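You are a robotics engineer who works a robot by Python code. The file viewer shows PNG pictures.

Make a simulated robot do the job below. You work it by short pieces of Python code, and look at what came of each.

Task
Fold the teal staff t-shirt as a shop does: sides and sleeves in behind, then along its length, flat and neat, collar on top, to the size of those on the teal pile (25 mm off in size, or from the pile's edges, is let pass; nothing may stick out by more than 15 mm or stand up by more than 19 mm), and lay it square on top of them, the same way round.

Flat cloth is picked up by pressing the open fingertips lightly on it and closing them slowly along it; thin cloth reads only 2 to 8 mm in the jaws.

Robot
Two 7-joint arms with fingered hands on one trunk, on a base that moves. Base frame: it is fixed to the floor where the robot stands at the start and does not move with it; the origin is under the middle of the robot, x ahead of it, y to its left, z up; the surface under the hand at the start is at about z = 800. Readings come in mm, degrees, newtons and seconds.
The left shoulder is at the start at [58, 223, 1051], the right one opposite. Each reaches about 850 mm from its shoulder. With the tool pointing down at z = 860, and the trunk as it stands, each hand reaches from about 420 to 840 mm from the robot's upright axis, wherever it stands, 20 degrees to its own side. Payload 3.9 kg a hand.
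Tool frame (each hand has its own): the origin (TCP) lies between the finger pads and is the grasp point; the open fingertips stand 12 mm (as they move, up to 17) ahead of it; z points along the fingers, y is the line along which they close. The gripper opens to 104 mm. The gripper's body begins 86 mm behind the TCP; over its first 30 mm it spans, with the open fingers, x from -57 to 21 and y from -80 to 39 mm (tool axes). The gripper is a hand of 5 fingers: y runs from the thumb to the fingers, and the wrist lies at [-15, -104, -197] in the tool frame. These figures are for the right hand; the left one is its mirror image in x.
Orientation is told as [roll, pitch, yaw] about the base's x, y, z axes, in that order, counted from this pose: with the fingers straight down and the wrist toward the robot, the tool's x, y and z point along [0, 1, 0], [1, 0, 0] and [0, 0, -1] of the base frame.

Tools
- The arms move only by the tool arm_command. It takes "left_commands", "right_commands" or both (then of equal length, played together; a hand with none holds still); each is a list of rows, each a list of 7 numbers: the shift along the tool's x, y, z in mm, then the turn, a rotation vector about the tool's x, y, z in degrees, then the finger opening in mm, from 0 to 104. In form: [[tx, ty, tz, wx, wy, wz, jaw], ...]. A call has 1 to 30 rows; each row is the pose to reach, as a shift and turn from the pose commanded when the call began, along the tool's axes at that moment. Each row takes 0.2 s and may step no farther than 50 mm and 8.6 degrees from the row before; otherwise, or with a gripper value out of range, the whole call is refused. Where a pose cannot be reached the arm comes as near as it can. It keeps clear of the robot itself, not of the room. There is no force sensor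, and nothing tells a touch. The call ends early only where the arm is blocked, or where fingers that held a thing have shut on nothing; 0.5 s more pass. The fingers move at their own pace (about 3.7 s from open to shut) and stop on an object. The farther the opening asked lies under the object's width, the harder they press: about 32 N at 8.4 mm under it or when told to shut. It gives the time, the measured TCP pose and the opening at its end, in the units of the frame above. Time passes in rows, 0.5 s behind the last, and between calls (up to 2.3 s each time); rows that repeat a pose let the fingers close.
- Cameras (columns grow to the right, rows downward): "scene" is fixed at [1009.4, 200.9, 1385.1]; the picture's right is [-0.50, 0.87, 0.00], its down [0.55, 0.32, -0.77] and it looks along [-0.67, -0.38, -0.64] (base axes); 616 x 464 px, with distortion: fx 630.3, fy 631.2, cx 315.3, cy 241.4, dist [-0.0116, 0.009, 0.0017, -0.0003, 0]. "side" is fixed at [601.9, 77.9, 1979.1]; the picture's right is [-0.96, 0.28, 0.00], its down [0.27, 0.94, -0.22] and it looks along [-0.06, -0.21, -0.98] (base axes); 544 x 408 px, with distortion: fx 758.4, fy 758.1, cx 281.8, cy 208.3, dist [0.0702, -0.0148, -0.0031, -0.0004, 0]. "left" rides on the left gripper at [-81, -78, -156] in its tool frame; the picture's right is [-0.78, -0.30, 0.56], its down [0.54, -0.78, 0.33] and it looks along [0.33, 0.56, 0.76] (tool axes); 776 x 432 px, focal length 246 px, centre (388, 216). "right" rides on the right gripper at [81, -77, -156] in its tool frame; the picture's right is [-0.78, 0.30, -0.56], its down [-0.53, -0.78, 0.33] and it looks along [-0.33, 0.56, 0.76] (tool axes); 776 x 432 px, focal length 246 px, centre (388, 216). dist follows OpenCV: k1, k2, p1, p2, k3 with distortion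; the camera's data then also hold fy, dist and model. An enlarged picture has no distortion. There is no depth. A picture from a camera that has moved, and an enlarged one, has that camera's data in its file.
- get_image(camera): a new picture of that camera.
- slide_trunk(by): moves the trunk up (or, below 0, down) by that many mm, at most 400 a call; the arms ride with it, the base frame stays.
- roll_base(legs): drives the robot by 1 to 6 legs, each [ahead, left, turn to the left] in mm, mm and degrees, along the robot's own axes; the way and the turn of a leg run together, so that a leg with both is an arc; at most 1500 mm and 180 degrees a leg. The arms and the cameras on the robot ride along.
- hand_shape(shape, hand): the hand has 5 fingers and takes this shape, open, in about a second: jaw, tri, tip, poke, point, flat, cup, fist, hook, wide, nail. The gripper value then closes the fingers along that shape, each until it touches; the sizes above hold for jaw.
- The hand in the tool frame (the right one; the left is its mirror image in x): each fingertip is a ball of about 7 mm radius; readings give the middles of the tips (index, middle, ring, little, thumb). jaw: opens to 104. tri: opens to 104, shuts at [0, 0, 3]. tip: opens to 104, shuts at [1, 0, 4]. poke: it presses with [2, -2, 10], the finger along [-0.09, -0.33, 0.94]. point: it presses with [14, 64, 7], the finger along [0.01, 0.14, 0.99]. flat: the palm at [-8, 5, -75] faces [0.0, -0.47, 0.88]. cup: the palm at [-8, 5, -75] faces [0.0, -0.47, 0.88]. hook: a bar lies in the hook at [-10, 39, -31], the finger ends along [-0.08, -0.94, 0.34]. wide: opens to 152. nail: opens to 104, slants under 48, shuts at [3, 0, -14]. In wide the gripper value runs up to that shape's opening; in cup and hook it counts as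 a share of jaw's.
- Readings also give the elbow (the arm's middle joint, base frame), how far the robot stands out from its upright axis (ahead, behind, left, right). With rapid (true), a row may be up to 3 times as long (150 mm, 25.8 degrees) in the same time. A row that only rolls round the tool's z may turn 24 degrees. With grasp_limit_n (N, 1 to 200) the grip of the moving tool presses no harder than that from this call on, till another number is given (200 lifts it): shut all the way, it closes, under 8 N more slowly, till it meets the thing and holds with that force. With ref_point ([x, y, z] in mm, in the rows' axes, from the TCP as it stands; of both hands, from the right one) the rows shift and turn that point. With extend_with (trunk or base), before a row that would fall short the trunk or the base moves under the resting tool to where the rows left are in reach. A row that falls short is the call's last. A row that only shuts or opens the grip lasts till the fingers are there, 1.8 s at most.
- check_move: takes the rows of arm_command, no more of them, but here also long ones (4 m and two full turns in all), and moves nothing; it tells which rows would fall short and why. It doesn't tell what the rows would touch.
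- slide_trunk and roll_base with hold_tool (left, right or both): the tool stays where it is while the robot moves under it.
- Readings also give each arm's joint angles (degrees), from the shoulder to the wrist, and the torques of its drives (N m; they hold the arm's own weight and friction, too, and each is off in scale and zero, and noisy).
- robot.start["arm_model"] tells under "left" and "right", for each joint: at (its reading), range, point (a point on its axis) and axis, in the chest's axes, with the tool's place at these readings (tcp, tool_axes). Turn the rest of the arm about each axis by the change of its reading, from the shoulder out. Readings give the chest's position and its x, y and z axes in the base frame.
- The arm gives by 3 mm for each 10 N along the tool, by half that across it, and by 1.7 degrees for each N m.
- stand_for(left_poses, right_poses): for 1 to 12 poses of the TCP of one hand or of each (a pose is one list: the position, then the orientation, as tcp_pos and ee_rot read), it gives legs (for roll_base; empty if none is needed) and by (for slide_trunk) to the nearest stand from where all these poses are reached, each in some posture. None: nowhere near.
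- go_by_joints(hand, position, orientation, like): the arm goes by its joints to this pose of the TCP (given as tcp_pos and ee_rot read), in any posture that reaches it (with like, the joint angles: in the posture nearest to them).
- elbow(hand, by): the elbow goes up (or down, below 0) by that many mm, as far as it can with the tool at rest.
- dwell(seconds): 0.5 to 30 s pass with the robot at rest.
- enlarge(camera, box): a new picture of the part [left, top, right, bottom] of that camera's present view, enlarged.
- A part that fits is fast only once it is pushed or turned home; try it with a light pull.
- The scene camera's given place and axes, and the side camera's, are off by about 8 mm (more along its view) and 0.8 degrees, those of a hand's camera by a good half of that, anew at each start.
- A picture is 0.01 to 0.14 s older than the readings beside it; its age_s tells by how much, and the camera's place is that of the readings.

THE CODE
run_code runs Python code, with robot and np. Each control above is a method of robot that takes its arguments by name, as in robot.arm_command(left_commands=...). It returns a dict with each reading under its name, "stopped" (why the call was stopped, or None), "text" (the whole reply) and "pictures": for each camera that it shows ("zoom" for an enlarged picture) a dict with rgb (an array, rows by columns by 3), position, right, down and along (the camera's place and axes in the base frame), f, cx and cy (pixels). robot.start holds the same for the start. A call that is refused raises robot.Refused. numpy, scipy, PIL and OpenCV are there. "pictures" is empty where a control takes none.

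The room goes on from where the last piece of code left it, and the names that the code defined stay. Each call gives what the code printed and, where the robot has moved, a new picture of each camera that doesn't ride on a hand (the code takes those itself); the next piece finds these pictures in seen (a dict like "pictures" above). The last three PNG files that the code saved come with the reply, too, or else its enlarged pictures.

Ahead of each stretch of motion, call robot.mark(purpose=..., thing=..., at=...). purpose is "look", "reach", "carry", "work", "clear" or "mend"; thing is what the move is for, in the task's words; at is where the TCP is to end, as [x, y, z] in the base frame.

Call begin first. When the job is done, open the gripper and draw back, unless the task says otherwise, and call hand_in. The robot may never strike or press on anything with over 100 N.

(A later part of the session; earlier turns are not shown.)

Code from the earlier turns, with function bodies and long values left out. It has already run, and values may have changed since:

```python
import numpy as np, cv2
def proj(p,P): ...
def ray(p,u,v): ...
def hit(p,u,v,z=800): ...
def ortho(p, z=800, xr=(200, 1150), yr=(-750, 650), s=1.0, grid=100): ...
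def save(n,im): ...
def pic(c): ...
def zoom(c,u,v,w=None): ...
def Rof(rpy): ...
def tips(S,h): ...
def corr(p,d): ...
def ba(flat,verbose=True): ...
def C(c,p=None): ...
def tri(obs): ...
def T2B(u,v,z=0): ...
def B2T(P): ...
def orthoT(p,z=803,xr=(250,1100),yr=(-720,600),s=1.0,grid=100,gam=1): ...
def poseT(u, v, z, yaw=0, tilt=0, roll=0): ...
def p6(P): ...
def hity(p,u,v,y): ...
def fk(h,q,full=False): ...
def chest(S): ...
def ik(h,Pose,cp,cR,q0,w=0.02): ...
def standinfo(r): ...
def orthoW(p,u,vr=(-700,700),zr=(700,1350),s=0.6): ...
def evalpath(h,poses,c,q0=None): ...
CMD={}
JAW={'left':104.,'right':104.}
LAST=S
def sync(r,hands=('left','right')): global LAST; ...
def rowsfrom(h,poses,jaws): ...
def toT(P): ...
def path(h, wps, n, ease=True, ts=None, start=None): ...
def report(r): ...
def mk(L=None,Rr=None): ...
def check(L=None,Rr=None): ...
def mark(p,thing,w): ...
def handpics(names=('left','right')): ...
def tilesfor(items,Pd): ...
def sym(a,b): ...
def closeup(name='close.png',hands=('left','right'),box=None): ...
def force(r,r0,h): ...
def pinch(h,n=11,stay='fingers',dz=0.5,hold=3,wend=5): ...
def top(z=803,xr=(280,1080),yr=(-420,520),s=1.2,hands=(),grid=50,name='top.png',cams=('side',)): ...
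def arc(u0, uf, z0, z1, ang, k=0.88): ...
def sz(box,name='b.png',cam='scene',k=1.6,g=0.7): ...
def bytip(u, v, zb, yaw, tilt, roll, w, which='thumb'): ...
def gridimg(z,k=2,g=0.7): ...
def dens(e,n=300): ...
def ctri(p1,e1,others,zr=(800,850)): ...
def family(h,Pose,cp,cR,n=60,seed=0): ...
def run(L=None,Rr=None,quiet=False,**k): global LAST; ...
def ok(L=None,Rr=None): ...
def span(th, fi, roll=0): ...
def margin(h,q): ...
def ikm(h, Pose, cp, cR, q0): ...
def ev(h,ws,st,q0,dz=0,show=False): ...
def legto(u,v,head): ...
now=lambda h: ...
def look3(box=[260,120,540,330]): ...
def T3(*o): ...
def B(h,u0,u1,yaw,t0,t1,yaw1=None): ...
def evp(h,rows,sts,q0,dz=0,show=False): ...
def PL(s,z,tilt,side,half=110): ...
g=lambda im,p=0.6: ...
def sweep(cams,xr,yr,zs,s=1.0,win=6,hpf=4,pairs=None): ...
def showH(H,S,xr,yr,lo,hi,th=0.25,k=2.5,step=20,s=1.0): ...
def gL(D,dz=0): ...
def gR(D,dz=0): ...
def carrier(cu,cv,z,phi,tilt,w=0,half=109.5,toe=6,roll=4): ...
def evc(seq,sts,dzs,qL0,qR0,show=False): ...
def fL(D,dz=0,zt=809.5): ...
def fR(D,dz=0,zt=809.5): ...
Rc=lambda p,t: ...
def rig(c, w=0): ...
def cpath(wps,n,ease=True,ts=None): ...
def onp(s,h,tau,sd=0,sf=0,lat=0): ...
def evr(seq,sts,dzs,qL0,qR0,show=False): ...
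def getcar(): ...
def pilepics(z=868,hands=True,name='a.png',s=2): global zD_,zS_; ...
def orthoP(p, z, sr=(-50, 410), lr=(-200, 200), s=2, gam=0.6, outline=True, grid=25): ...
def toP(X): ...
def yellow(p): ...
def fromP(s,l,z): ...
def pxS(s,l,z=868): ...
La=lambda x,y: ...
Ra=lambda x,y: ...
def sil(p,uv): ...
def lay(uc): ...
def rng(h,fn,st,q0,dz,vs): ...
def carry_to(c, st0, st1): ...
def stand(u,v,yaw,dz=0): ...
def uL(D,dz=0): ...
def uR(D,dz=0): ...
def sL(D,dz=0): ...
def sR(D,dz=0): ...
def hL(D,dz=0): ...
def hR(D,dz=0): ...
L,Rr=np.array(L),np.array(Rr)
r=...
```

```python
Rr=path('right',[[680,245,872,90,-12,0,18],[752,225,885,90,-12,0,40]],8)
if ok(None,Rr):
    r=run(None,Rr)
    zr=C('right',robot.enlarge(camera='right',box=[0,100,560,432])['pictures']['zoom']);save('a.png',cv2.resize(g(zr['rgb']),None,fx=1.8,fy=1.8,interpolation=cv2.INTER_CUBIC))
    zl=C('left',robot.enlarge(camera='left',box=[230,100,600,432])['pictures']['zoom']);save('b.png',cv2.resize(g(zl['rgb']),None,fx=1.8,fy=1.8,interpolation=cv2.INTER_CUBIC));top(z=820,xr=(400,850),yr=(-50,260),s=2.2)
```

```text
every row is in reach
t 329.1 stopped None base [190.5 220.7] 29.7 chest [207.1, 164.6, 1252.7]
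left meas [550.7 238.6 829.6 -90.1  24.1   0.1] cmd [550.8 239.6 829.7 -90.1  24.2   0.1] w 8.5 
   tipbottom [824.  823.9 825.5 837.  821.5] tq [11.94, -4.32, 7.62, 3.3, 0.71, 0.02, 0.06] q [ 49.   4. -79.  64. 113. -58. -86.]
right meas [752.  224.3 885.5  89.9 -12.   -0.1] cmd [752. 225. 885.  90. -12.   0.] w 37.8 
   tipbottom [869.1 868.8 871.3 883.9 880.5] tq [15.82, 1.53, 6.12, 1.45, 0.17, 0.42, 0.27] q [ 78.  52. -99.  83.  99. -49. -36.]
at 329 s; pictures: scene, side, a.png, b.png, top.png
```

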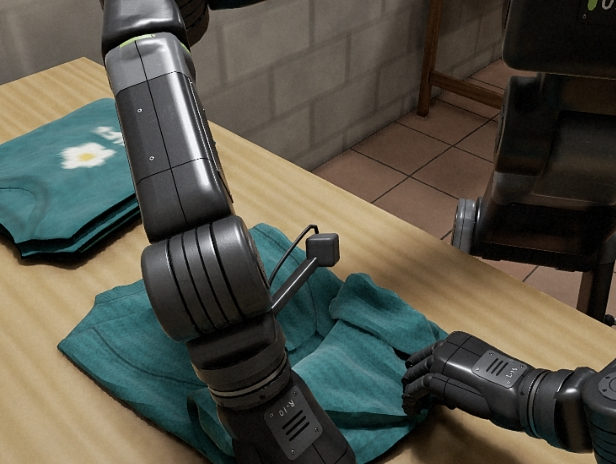

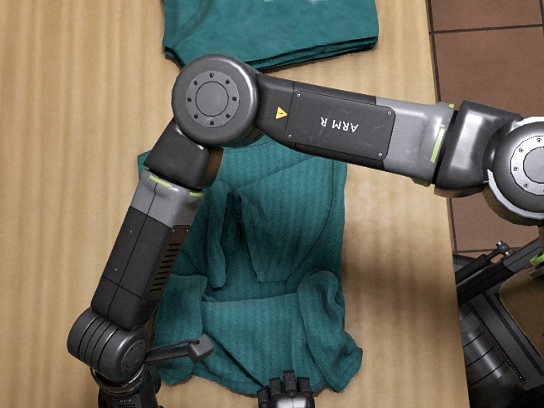

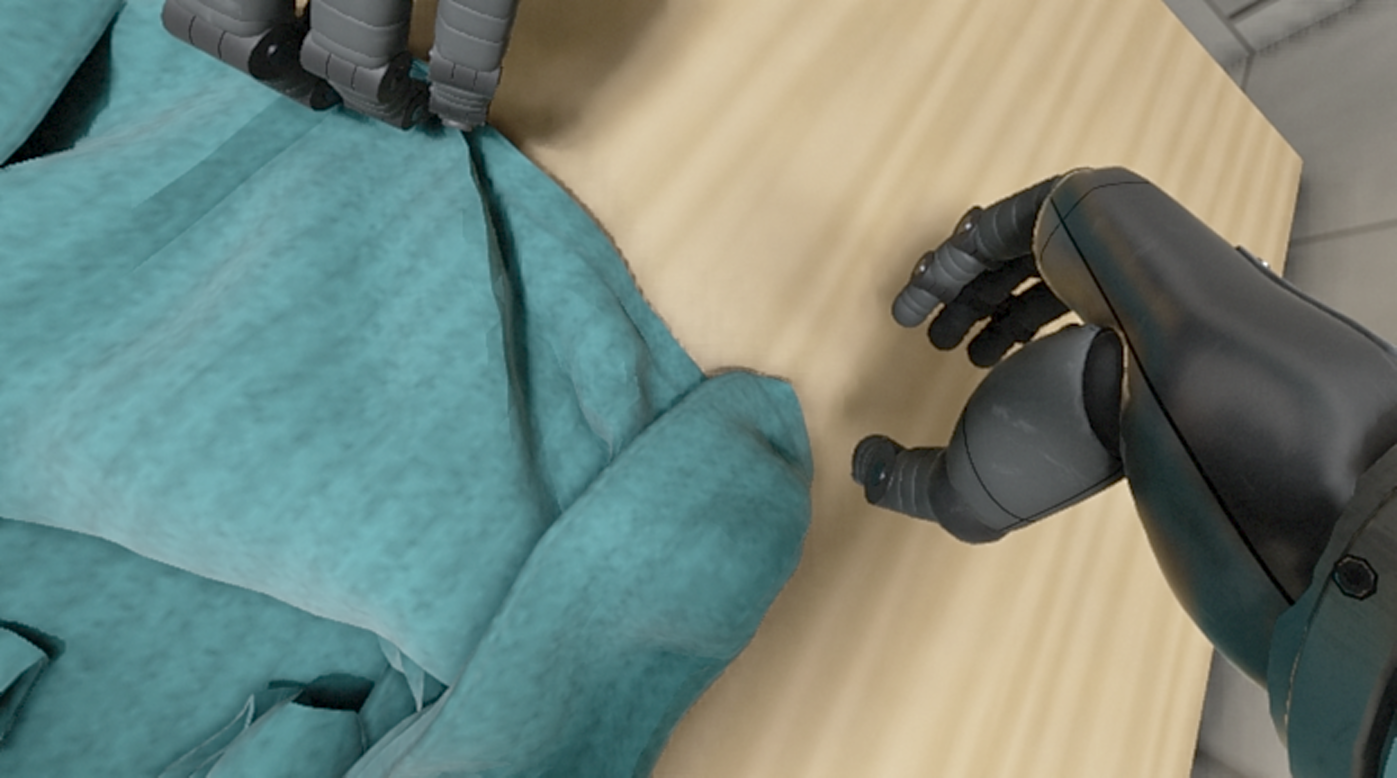

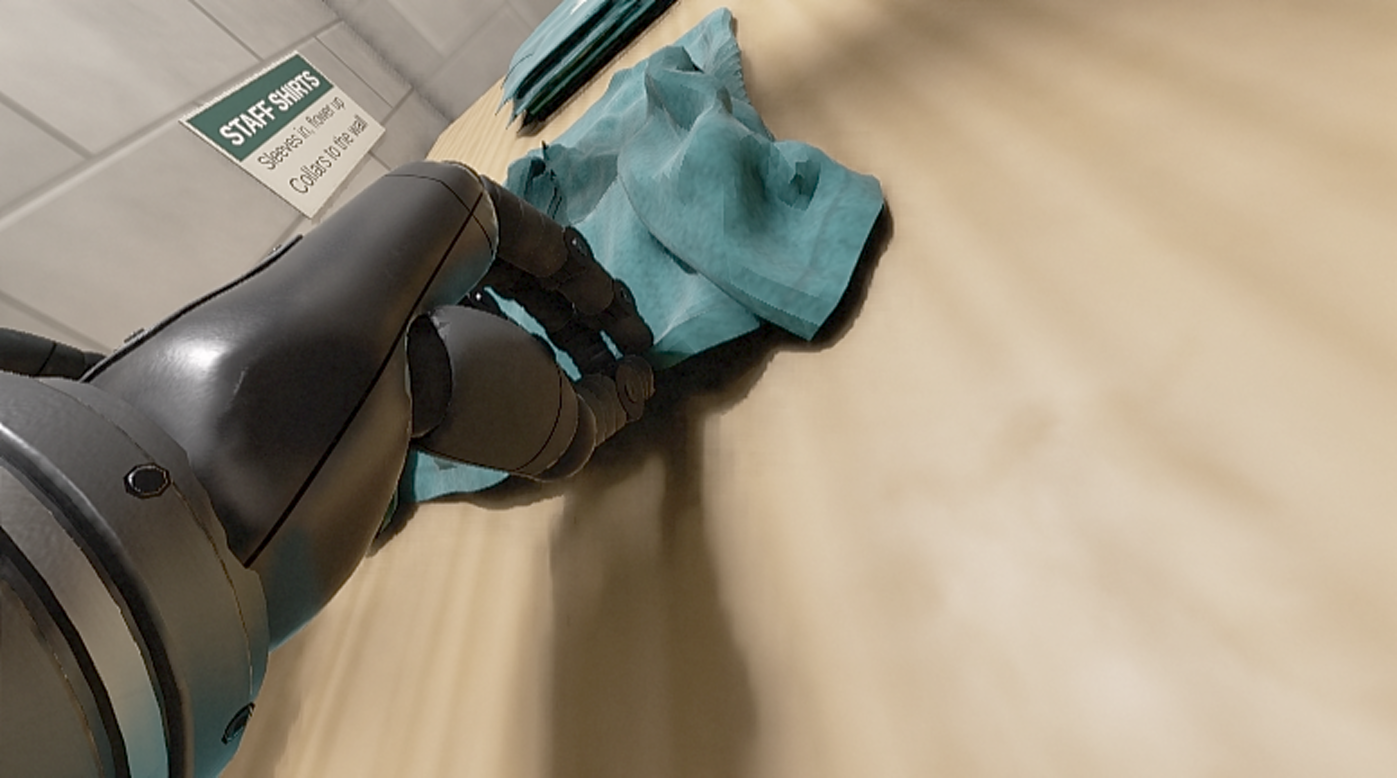

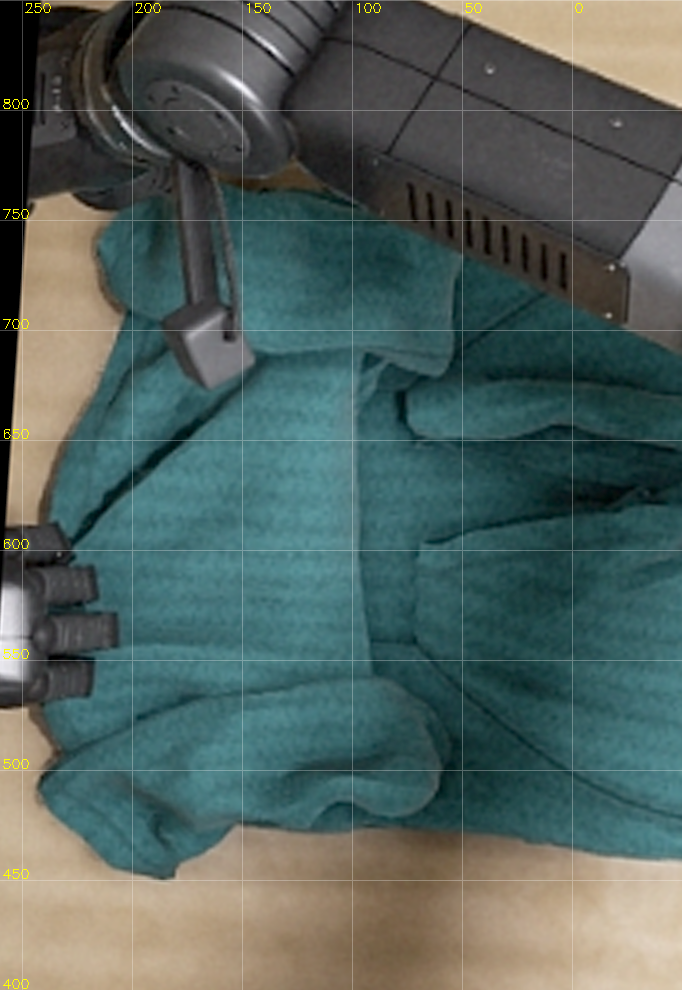

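```python
def kR(D,dz=0,zf=799.5): return span([749,171,814+dz],[749,171+D,zf+dz])
R1=path('right',[kR(56,25),kR(56,0)],6)
R2=[kR(D,0,799.5+3*(54-D)/33) for D in np.linspace(54,21,9)[1:]]
Rr=np.vstack([R1,R2,[R2[-1][:6]+[w] for w in(4,0,0,0)]]);print(Rr[[5,9,13]].round(0))
if ok(None,Rr):
    r=run(None,Rr,grasp_limit_n=12);closeup(box=[230,130,560,400])
```

```text
[[749. 200. 817.  90. -14.   0.  43.]
 [749. 191. 818.  90. -18.   0.  24.]
 [749. 183. 818.  90. -27.   0.   9.]]
every row is in reach
t 333.5 stopped None base [190.5 220.7] 29.7 chest [207.2, 164.8, 1253.1]
left meas [550.7 238.6 829.5 -90.1  24.1   0.1] cmd [550.8 239.6 829.7 -90.1  24.2   0.1] w 8.5 
   tipbottom [823.9 823.8 825.4 836.9 821.4] tq [11.55, -4.73, 7.32, 3.31, 0.65, 0.04, 0.08] q [ 49.   4. -79.  64. 113. -58. -86.]
right meas [748.8 182.5 818.6  90.  -27.3  -0.1] cmd [749.  182.9 818.3  90.  -27.2  -0. ] w 6.5 
   tipbottom [803.4 804.6 808.1 818.8 813.2] tq [15.81, 0.9, 4.89, 0.57, 0.05, 0.01, 0.21] q [  77.   46. -108.   76.   92.  -52.  -31.]
at 334 s; pictures: scene, side, close.png
```

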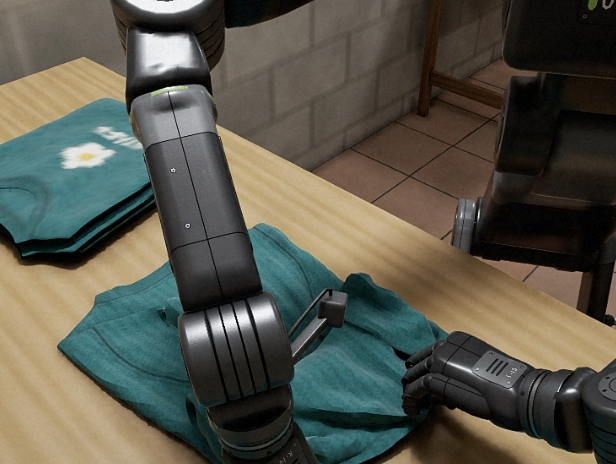

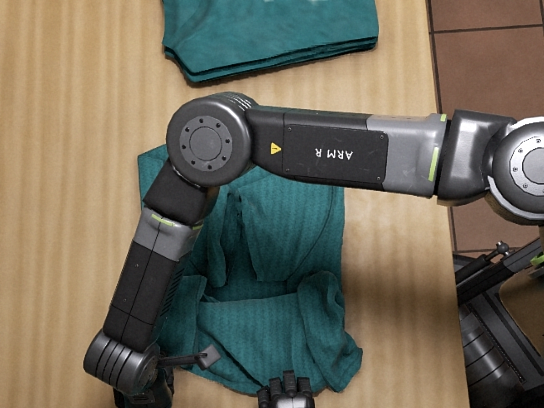

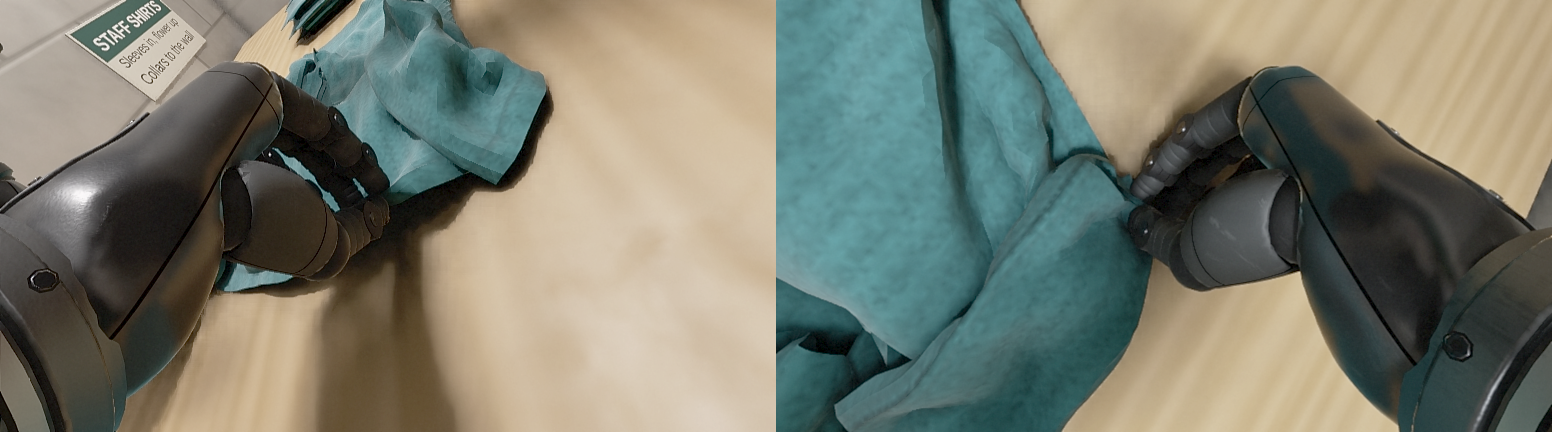

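```python
L=path('left',[[550,262,832,-90,24,0,0],[550,345,835,-90,24,0,0]],12,ts=[0,.45,1]);Rr=path('right',[[748,250,835,90,-25,0,0],[746,335,836,90,-22,0,0]],12,ts=[0,.45,1])
if ok(L,Rr):
    r=run(L,Rr);closeup(box=[130,60,650,432]);top(z=815,xr=(400,850),yr=(-200,260),s=2.0)
```

```text
every row is in reach
t 337.3 stopped None base [190.5 220.7] 29.7 chest [207.5, 165.9, 1252.8]
left meas [548.9 344.  835.3 -90.2  24.1   0.1] cmd [550. 345. 835. -90.  24.  -0.] w 8.5 
   tipbottom [829.7 829.7 831.2 842.7 827.2] tq [12.4, -1.15, 7.68, 2.81, 0.74, -0.15, 0.03] q [ 51.  13. -75.  63. 118. -68. -93.]
right meas [745.9 333.7 836.2  90.  -21.9   0. ] cmd [746. 335. 836.  90. -22.   0.] w 5.2 
   tipbottom [822.6 823.8 826.7 837.8 830.7] tq [18.61, -0.39, 5.57, 0.59, 0.25, 0.18, 0.17] q [  76.   27. -103.   61.   96.  -54.  -28.]
at 337 s; pictures: scene, side, close.png, top.png
```

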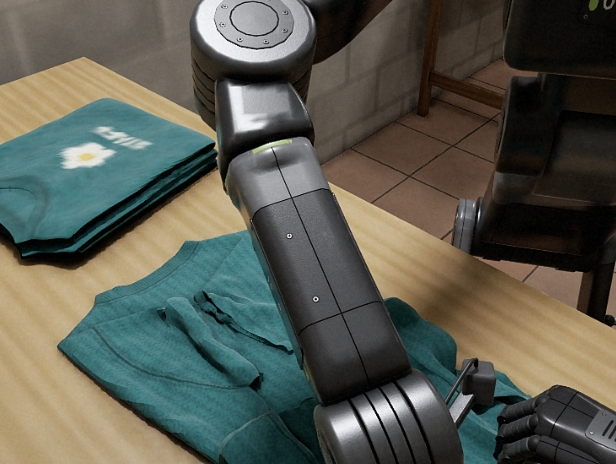

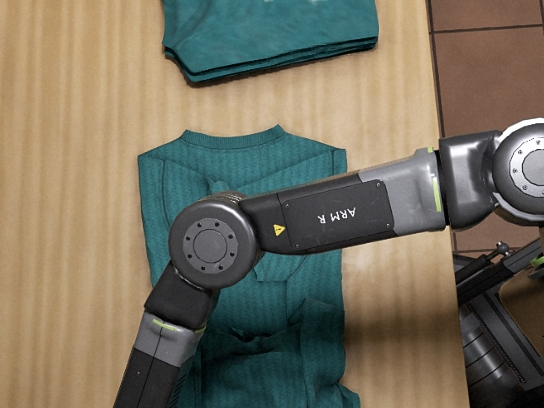

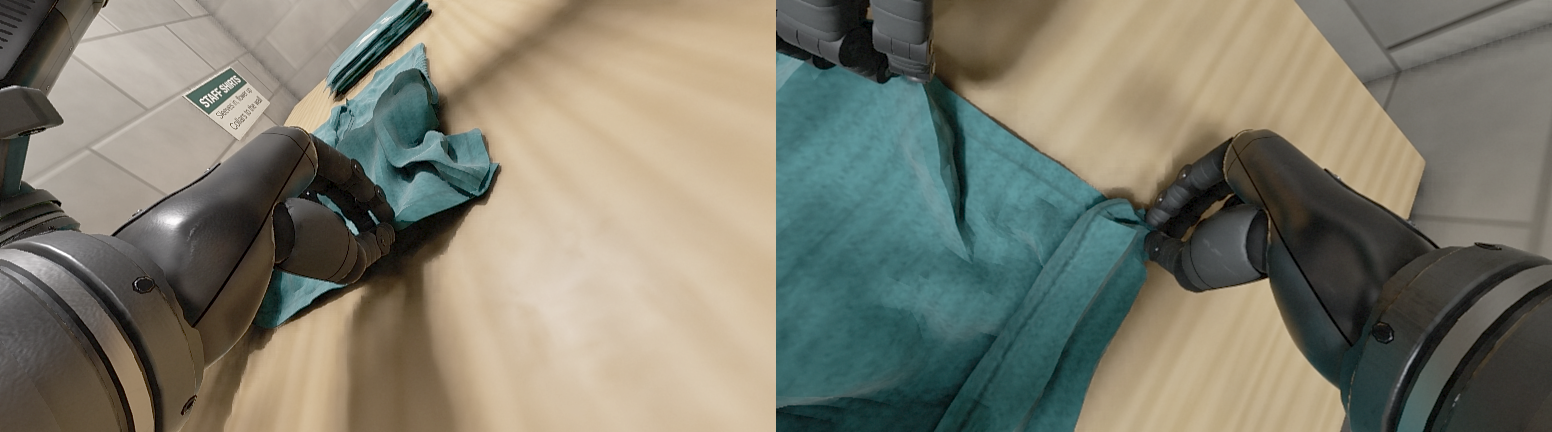

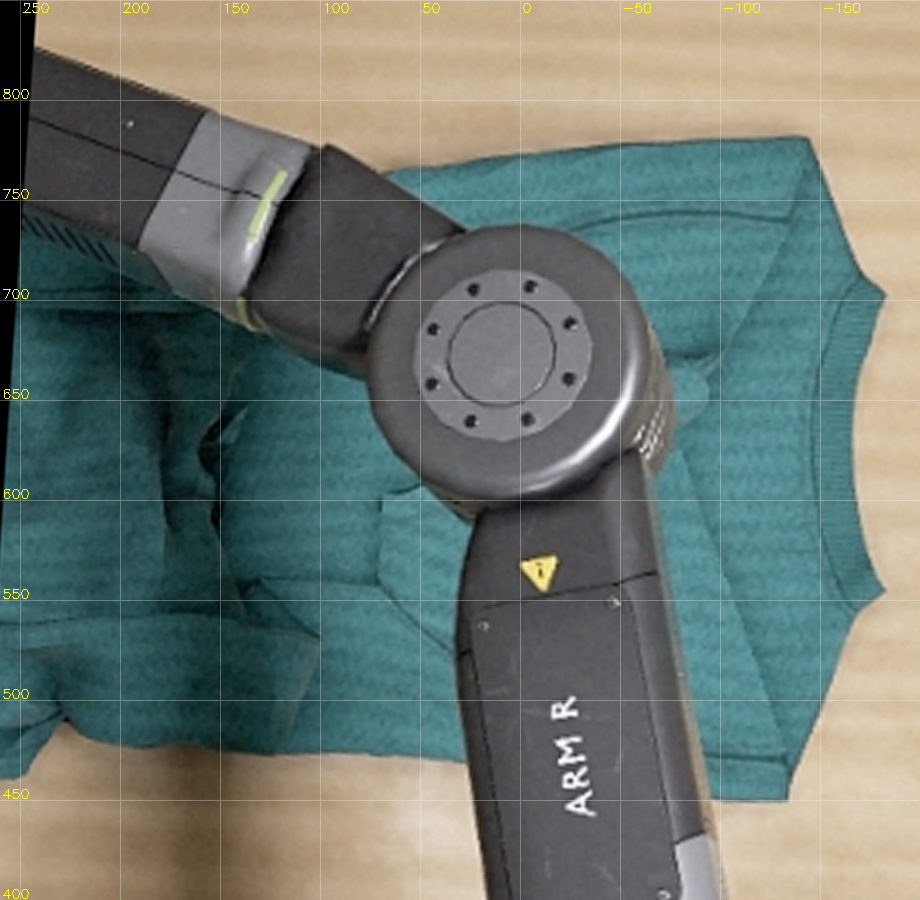

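```python
import inspect
print({h:np.round(toT(*CMD[h]),1) if True else None for h in ['left','right']} if False else CMD.keys())
```

```text
dict_keys(['left', 'right'])
at 337 s; pictures: none, as the robot has not moved
```

```python
print(toT(CMD['left']),toT(CMD['right']),JAW)
print(LAST['text'][:1500])
top(803,(280,1000),(-350,600),1.2)
sz([0,0,616,464],'b.png','scene',1.5)
hp=handpics(('left',))
```

```text
[550. 345. 835. -90.  24.  -0.] [746. 335. 836.  90. -22.   0.] {'left': 0.0, 'right': 0.0}
time: 337.3
left_tcp_pos: [611.5, 213.8, 835.3]
left_ee_rot: [0.1, -24.1, -103.0]
left_gripper_width: 8.5
left_shape: jaw
left_fingertips: [[-6.2, 9.8, 2.8], [11.3, 8.4, 2.2], [27.9, 7.0, 0.0], [42.7, 8.0, -12.1], [-1.1, -4.1, -0.6]]
left_joint angles: [51.1, 13.4, -74.6, 62.6, 117.6, -67.7, -93.2]
left_joint torques: [12.4, -1.15, 7.68, 2.81, 0.74, -0.15, 0.03]
left_elbow: [405.0, 520.0, 1054.0]
right_tcp_pos: [801.3, 160.2, 836.2]
right_ee_rot: [0.0, 21.9, 77.2]
right_gripper_width: 5.2
right_shape: jaw
right_fingertips: [[5.6, 9.3, 3.4], [-11.2, 7.5, 2.8], [-27.2, 3.4, 1.3], [-43.2, 5.1, -11.3], [1.8, -5.7, 0.7]]
right_joint angles: [76.4, 26.8, -103.0, 61.1, 95.7, -53.7, -28.0]
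right_joint torques: [18.61, -0.39, 5.57, 0.59, 0.25, 0.18, 0.17]
right_elbow: [625.0, -76.0, 1177.0]
left joints allow a turn about the tool's z of: [90.0, -50.0]
right joints allow a turn about the tool's z of: [140.0, -30.0]
trunk travel left (down, up): [-367.0, 25.0]
robot x, y, heading: [234.7, 173.0, 16.9]
stands out: [620.0, 320.0, 360.0, 430.0]
chest position: [207.5, 165.9, 1252.8]
chest axes: [[0.957, 0.2899, -0.0048], [-0.2899, 0.9571, 0.0005], [0.0047, 0.0009, 1.0]]
at 337 s; pictures: top.png, b.png, left.png
```

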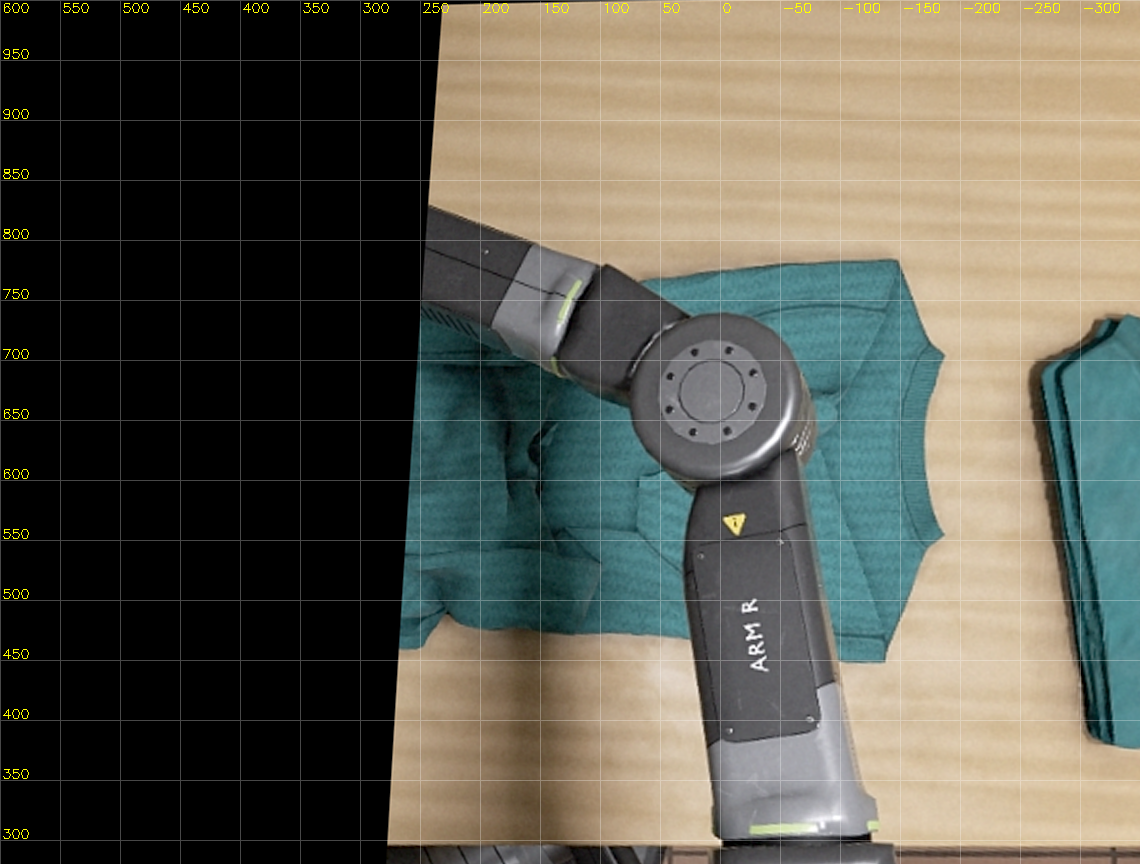

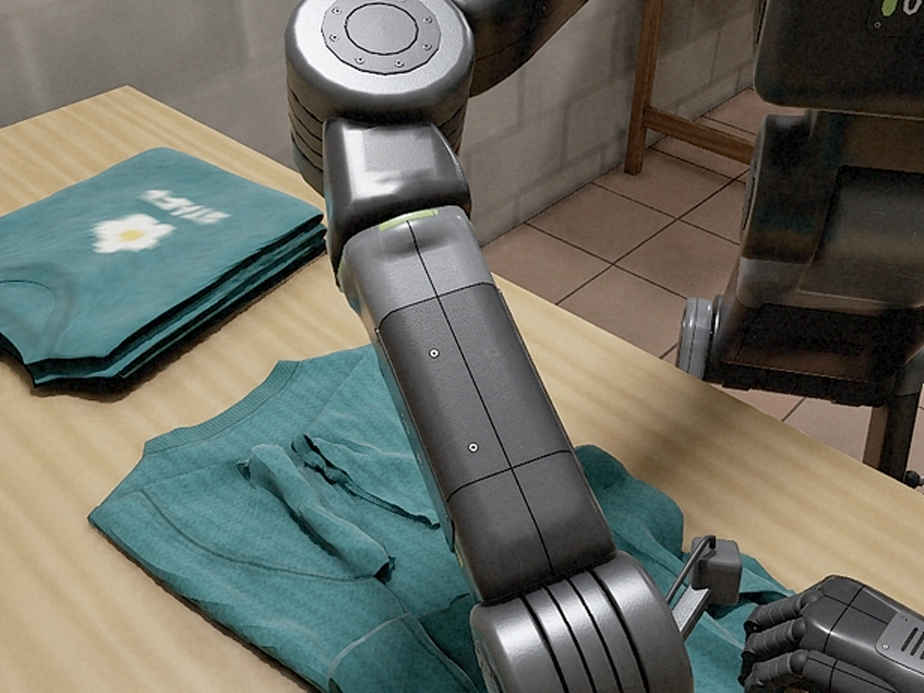

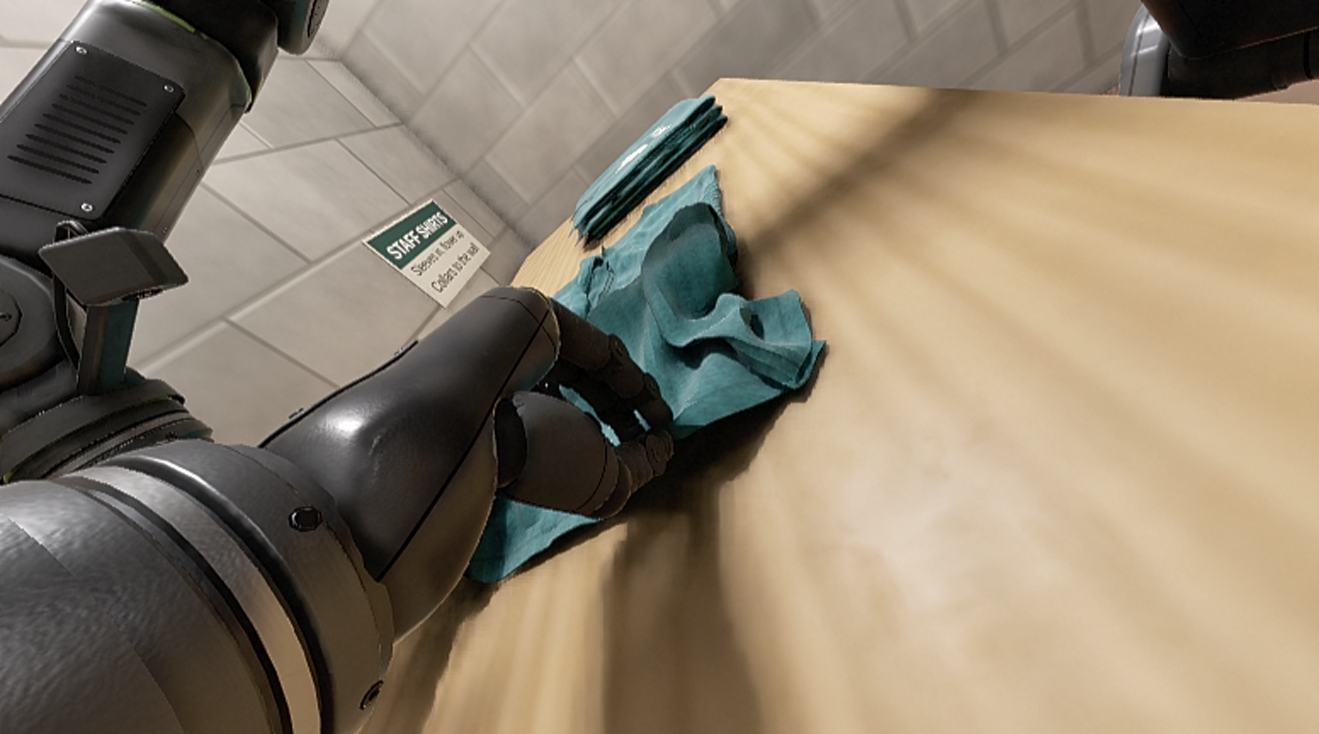

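```python
L=path('left',[[550,458,825,-90,22,0,0]],8)
Rr=path('right',[[746,448,825,90,-12,0,0]],8)
if ok(L,Rr):
    mark('work','teal staff t-shirt',L[-1])
    r=run(L,Rr)
top(803,(280,1000),(-350,600),1.2)
hp=handpics()
```

```text
every row is in reach
t 339.6 stopped None base [190.5 220.7] 29.7 chest [207.7, 166.7, 1252.8]
left meas [549.2 457.3 825.5 -90.   22.1   0.1] cmd [550. 458. 825. -90.  22.  -0.] w 8.5 
   tipbottom [819.6 819.6 821.2 832.8 817.5] tq [13.81, -0.02, 6.64, 2.63, 0.69, -0.27, 0.14] q [  54.   17.  -70.   49.  119.  -80. -104.]
right meas [745.4 447.5 824.8  89.9 -12.   -0.1] cmd [746. 448. 825.  90. -12.   0.] w 5.2 
   tipbottom [812.5 813.5 815.9 827.9 818.3] tq [20.03, -0.77, 3.81, 1.51, 0.2, 0.47, 0.26] q [ 71.  10. -94.  38. 100. -50. -39.]
at 340 s; pictures: scene, side, top.png, left.png, right.png
```

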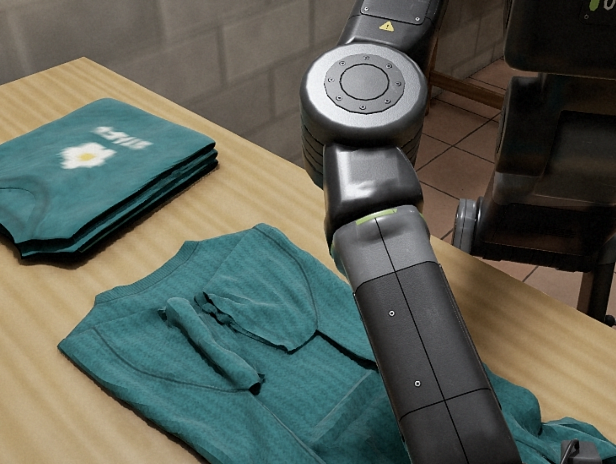

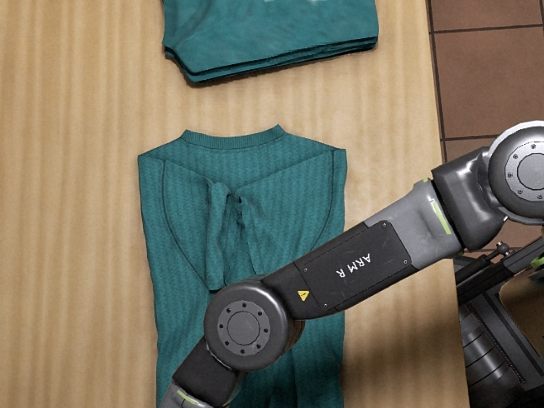

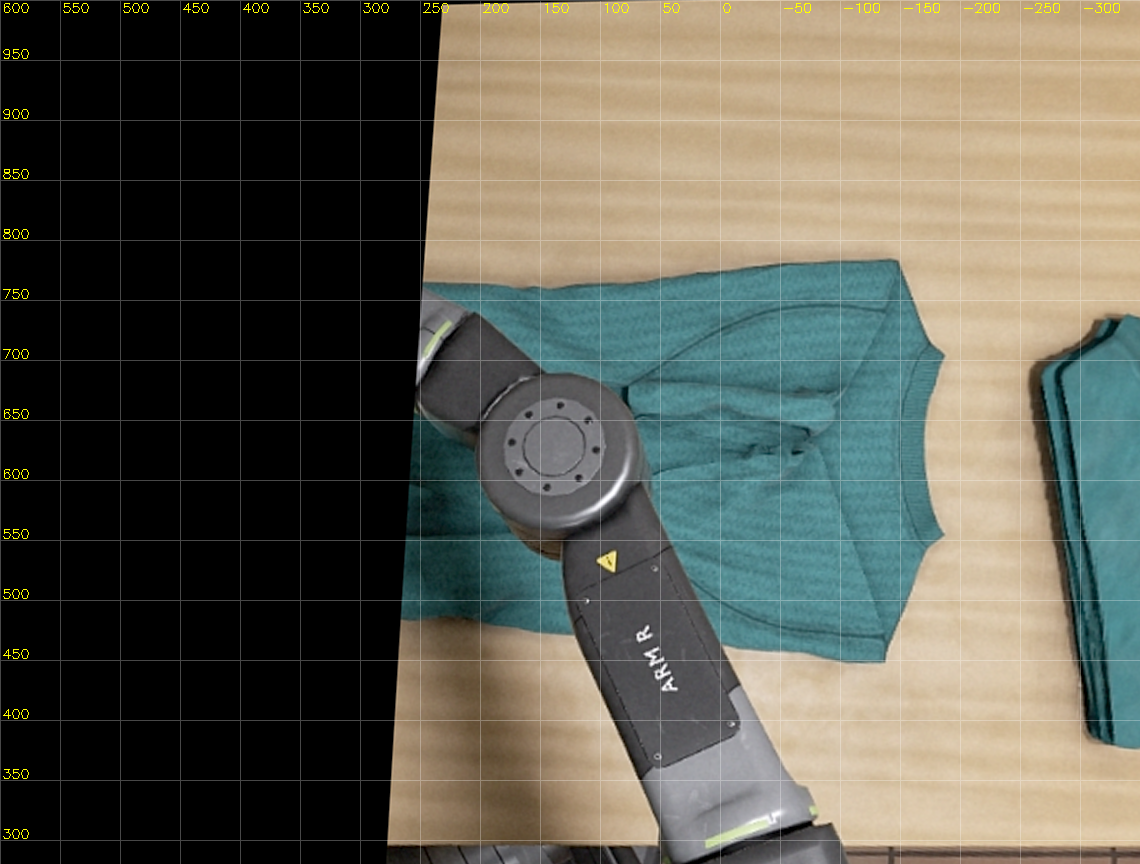

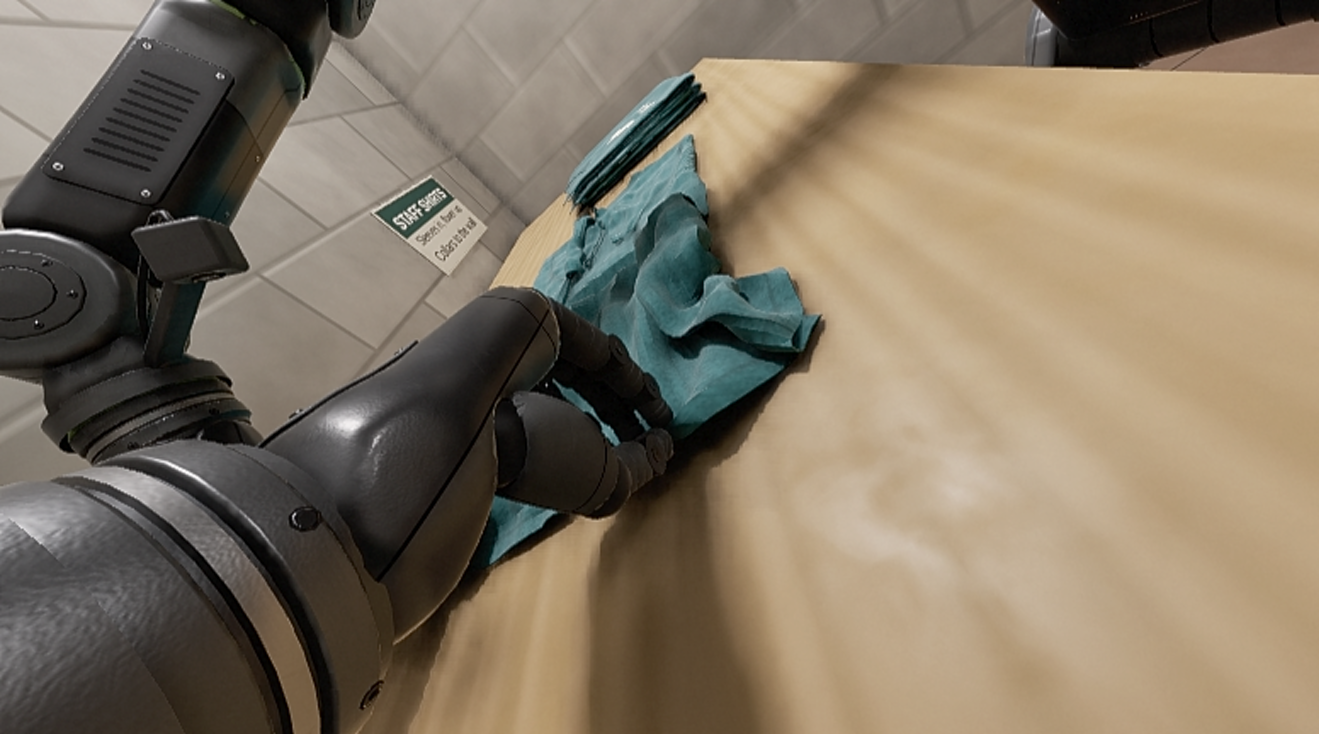

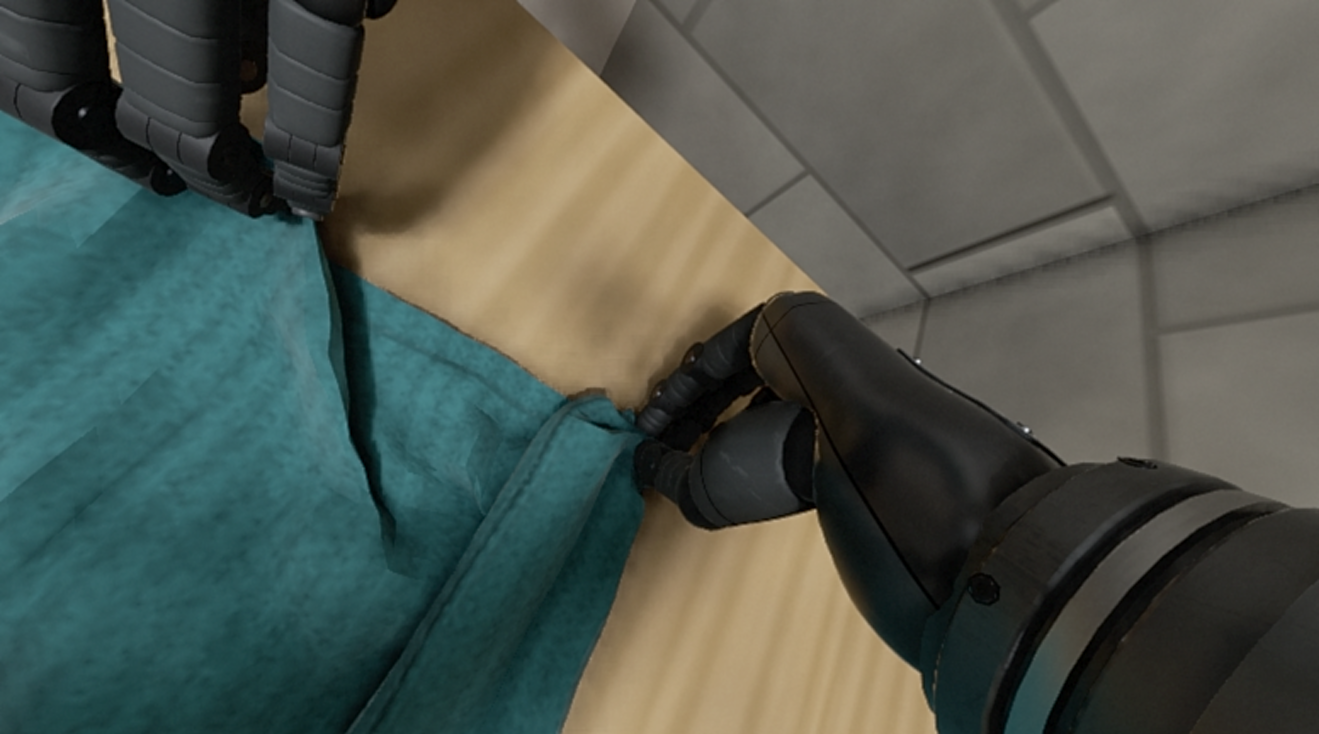

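```python
L=path('left',[[538,490,818,-90,20,0,0]],4)
Rr=path('right',[[748,480,821,90,-10,0,0]],4)
if ok(L,Rr):
    mark('work','teal staff t-shirt',L[-1])
    r=run(L,Rr)
top(803,(280,1000),(-350,600),1.2)
hp=handpics()
```

```text
every row is in reach
t 341.1 stopped None base [190.5 220.7] 29.7 chest [207.6, 167.2, 1252.8]
left meas [536.6 489.8 817.7 -90.1  20.2   0.1] cmd [538. 490. 818. -90.  20.  -0.] w 8.5 
   tipbottom [811.4 811.6 813.2 824.9 809.8] tq [13.99, 2.0, 7.22, 2.02, 0.75, -0.53, 0.02] q [  54.   20.  -72.   48.  119.  -81. -107.]
right meas [747.7 480.1 821.2  90.  -10.    0.3] cmd [748. 480. 821.  90. -10.   0.] w 5.2 
   tipbottom [809.3 810.1 812.2 824.2 814.5] tq [20.22, -1.42, 2.15, 1.91, 0.28, 0.45, 0.25] q [ 69.  -1. -88.  18. 104. -52. -52.]
at 341 s; pictures: scene, side, top.png, left.png, right.png
```

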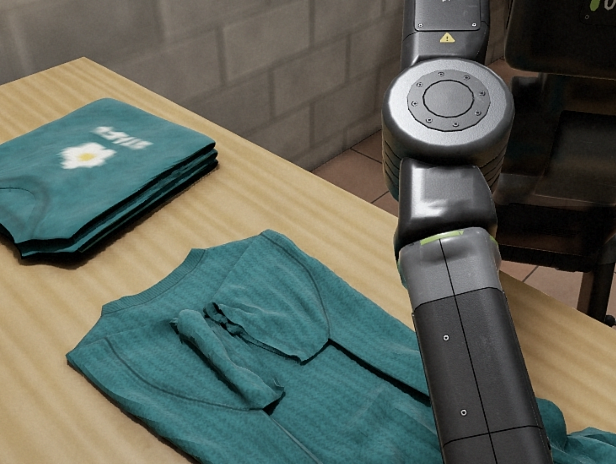

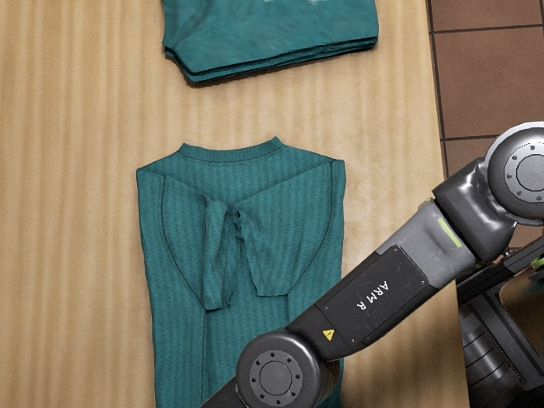

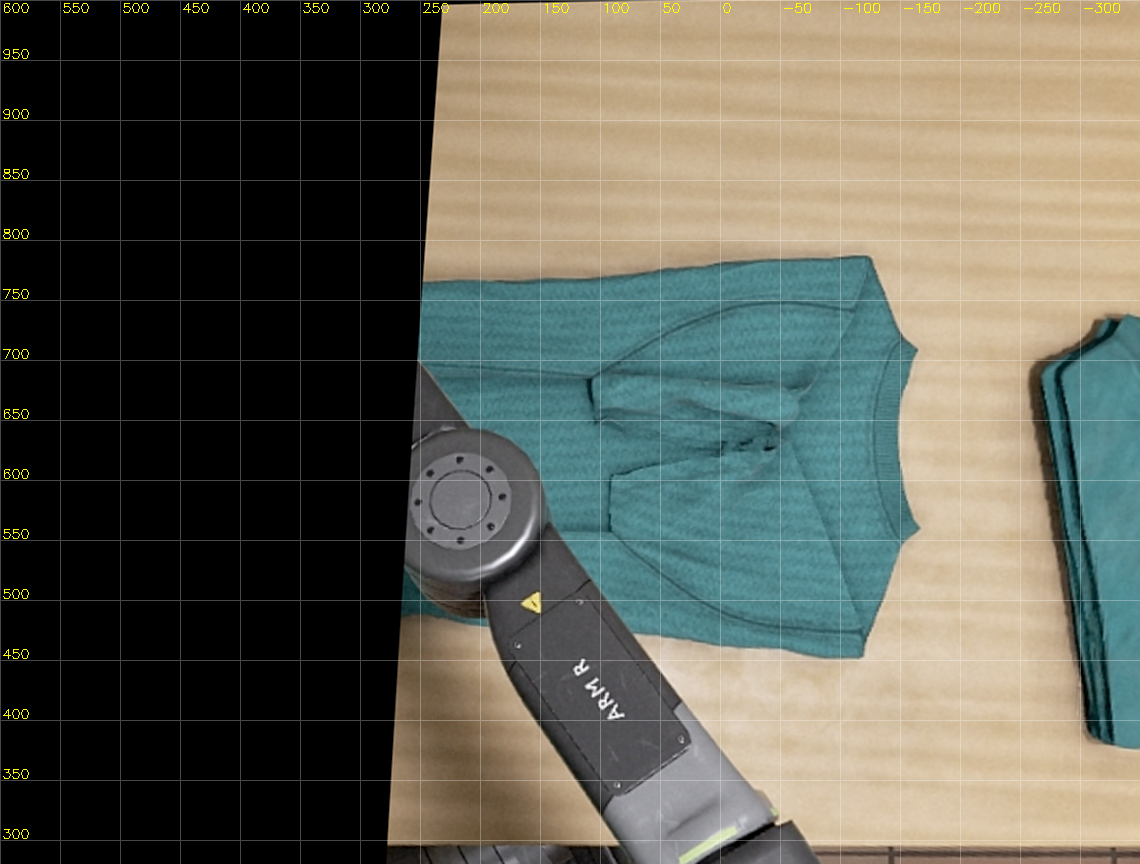

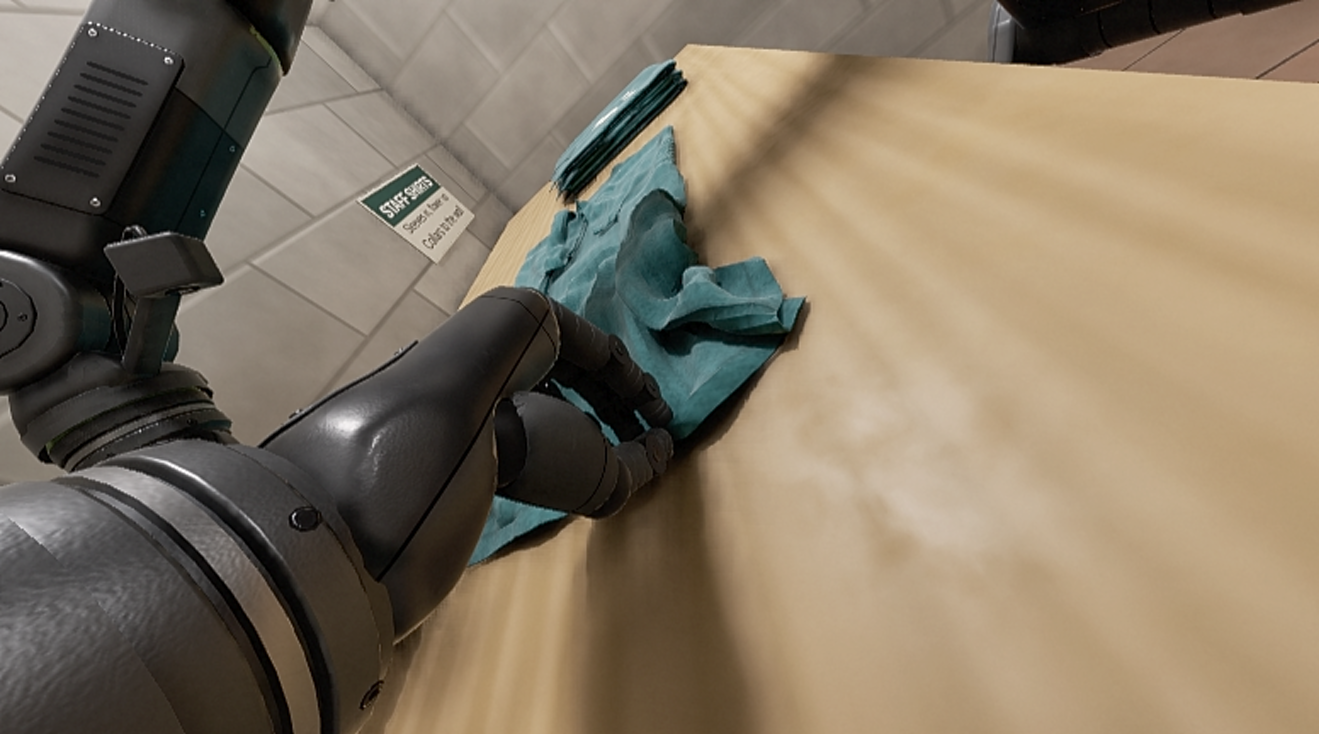

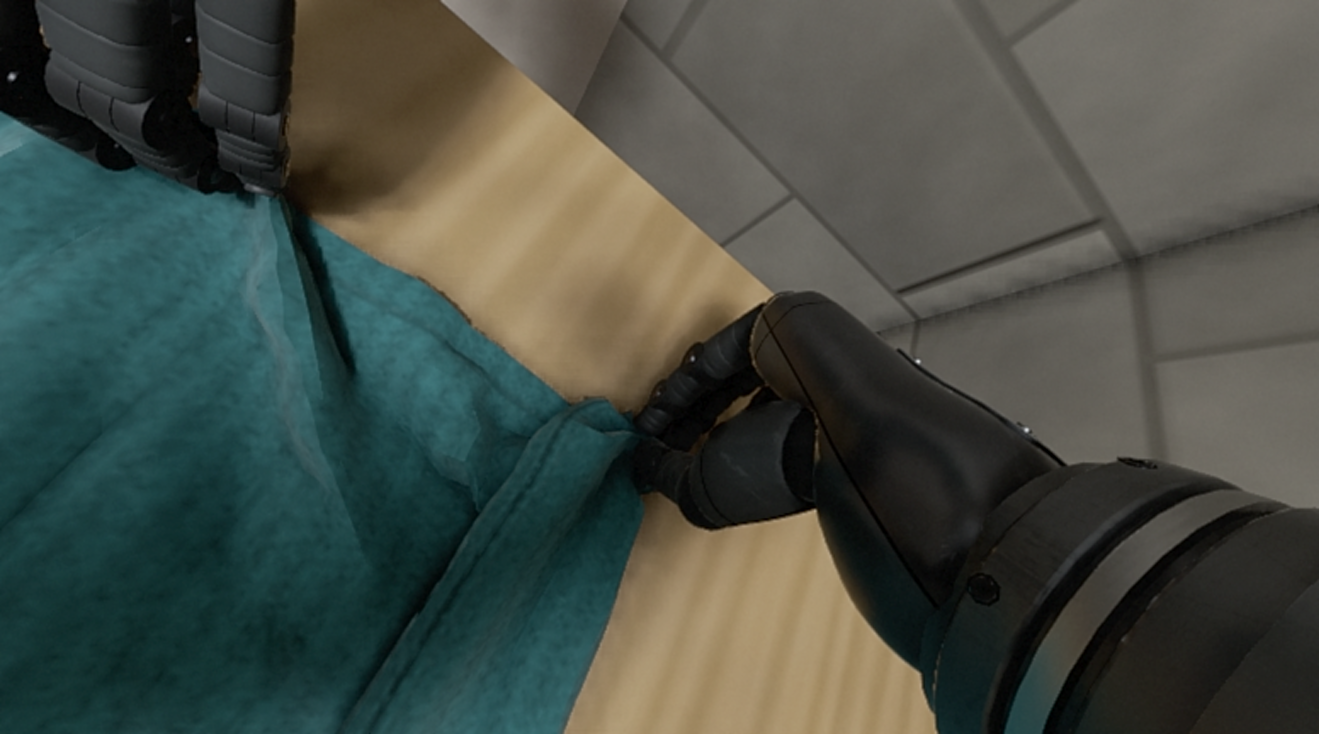

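```python
L=np.array([[538,494,818,-90,20,0,14],[538,502,818,-90,18,0,26],[537,514,820,-90,16,0,36],[535,526,826,-90,15,0,44],[532,535,842,-90,14,0,50],[528,535,866,-90,13,0,50],[524,528,892,-90,12,0,50],[520,518,915,-90,11,0,50],[518,510,930,-90,10,0,50]],float)
Rr=np.array([[748,482,821,90,-9,0,12],[748,485,821,90,-8,0,24],[747,488,822,90,-6,0,36],[746,492,824,90,-4,0,48],[745,495,833,90,-2,0,58],[744,494,856,90,0,0,60],[743,484,888,90,0,0,60],[742,465,920,90,0,0,60],[742,445,945,90,0,0,60]],float)
if ok(L,Rr):
    mark('clear','teal staff t-shirt',L[-1])
    r=run(L,Rr)
hp=handpics()
pl,pr=C('left',hp['left']),C('right',hp['right'])
save('o.png',np.hstack([orthoT(p,803,(400,850),(150,600),1.6,50,0.7) for p in (pl,pr)]))
```

```text
every row is in reach
t 343.5 stopped None base [190.5 220.7] 29.7 chest [207.7, 166.9, 1252.0]
left meas [517.1 509.6 929.8 -89.9  10.    0. ] cmd [518. 510. 930. -90.  10.  -0.] w 48.2 
   tipbottom [923.9 924.6 928.1 940.5 914.9] tq [13.57, 1.66, 9.64, 1.53, 0.79, -0.07, 0.05] q [ 64.  33. -73.  78. 115. -79. -84.]
right meas [741.5 444.1 945.2  90.1  -0.    0.1] cmd [742. 445. 945.  90.  -0.   0.] w 59.0 
   tipbottom [935.3 933.9 937.4 950.8 934.1] tq [19.9, -0.29, 6.36, 0.58, 0.36, 0.46, 0.16] q [ 81.  27. -94.  66. 103. -45. -29.]
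at 344 s; pictures: scene, side, left.png, right.png, o.png
```

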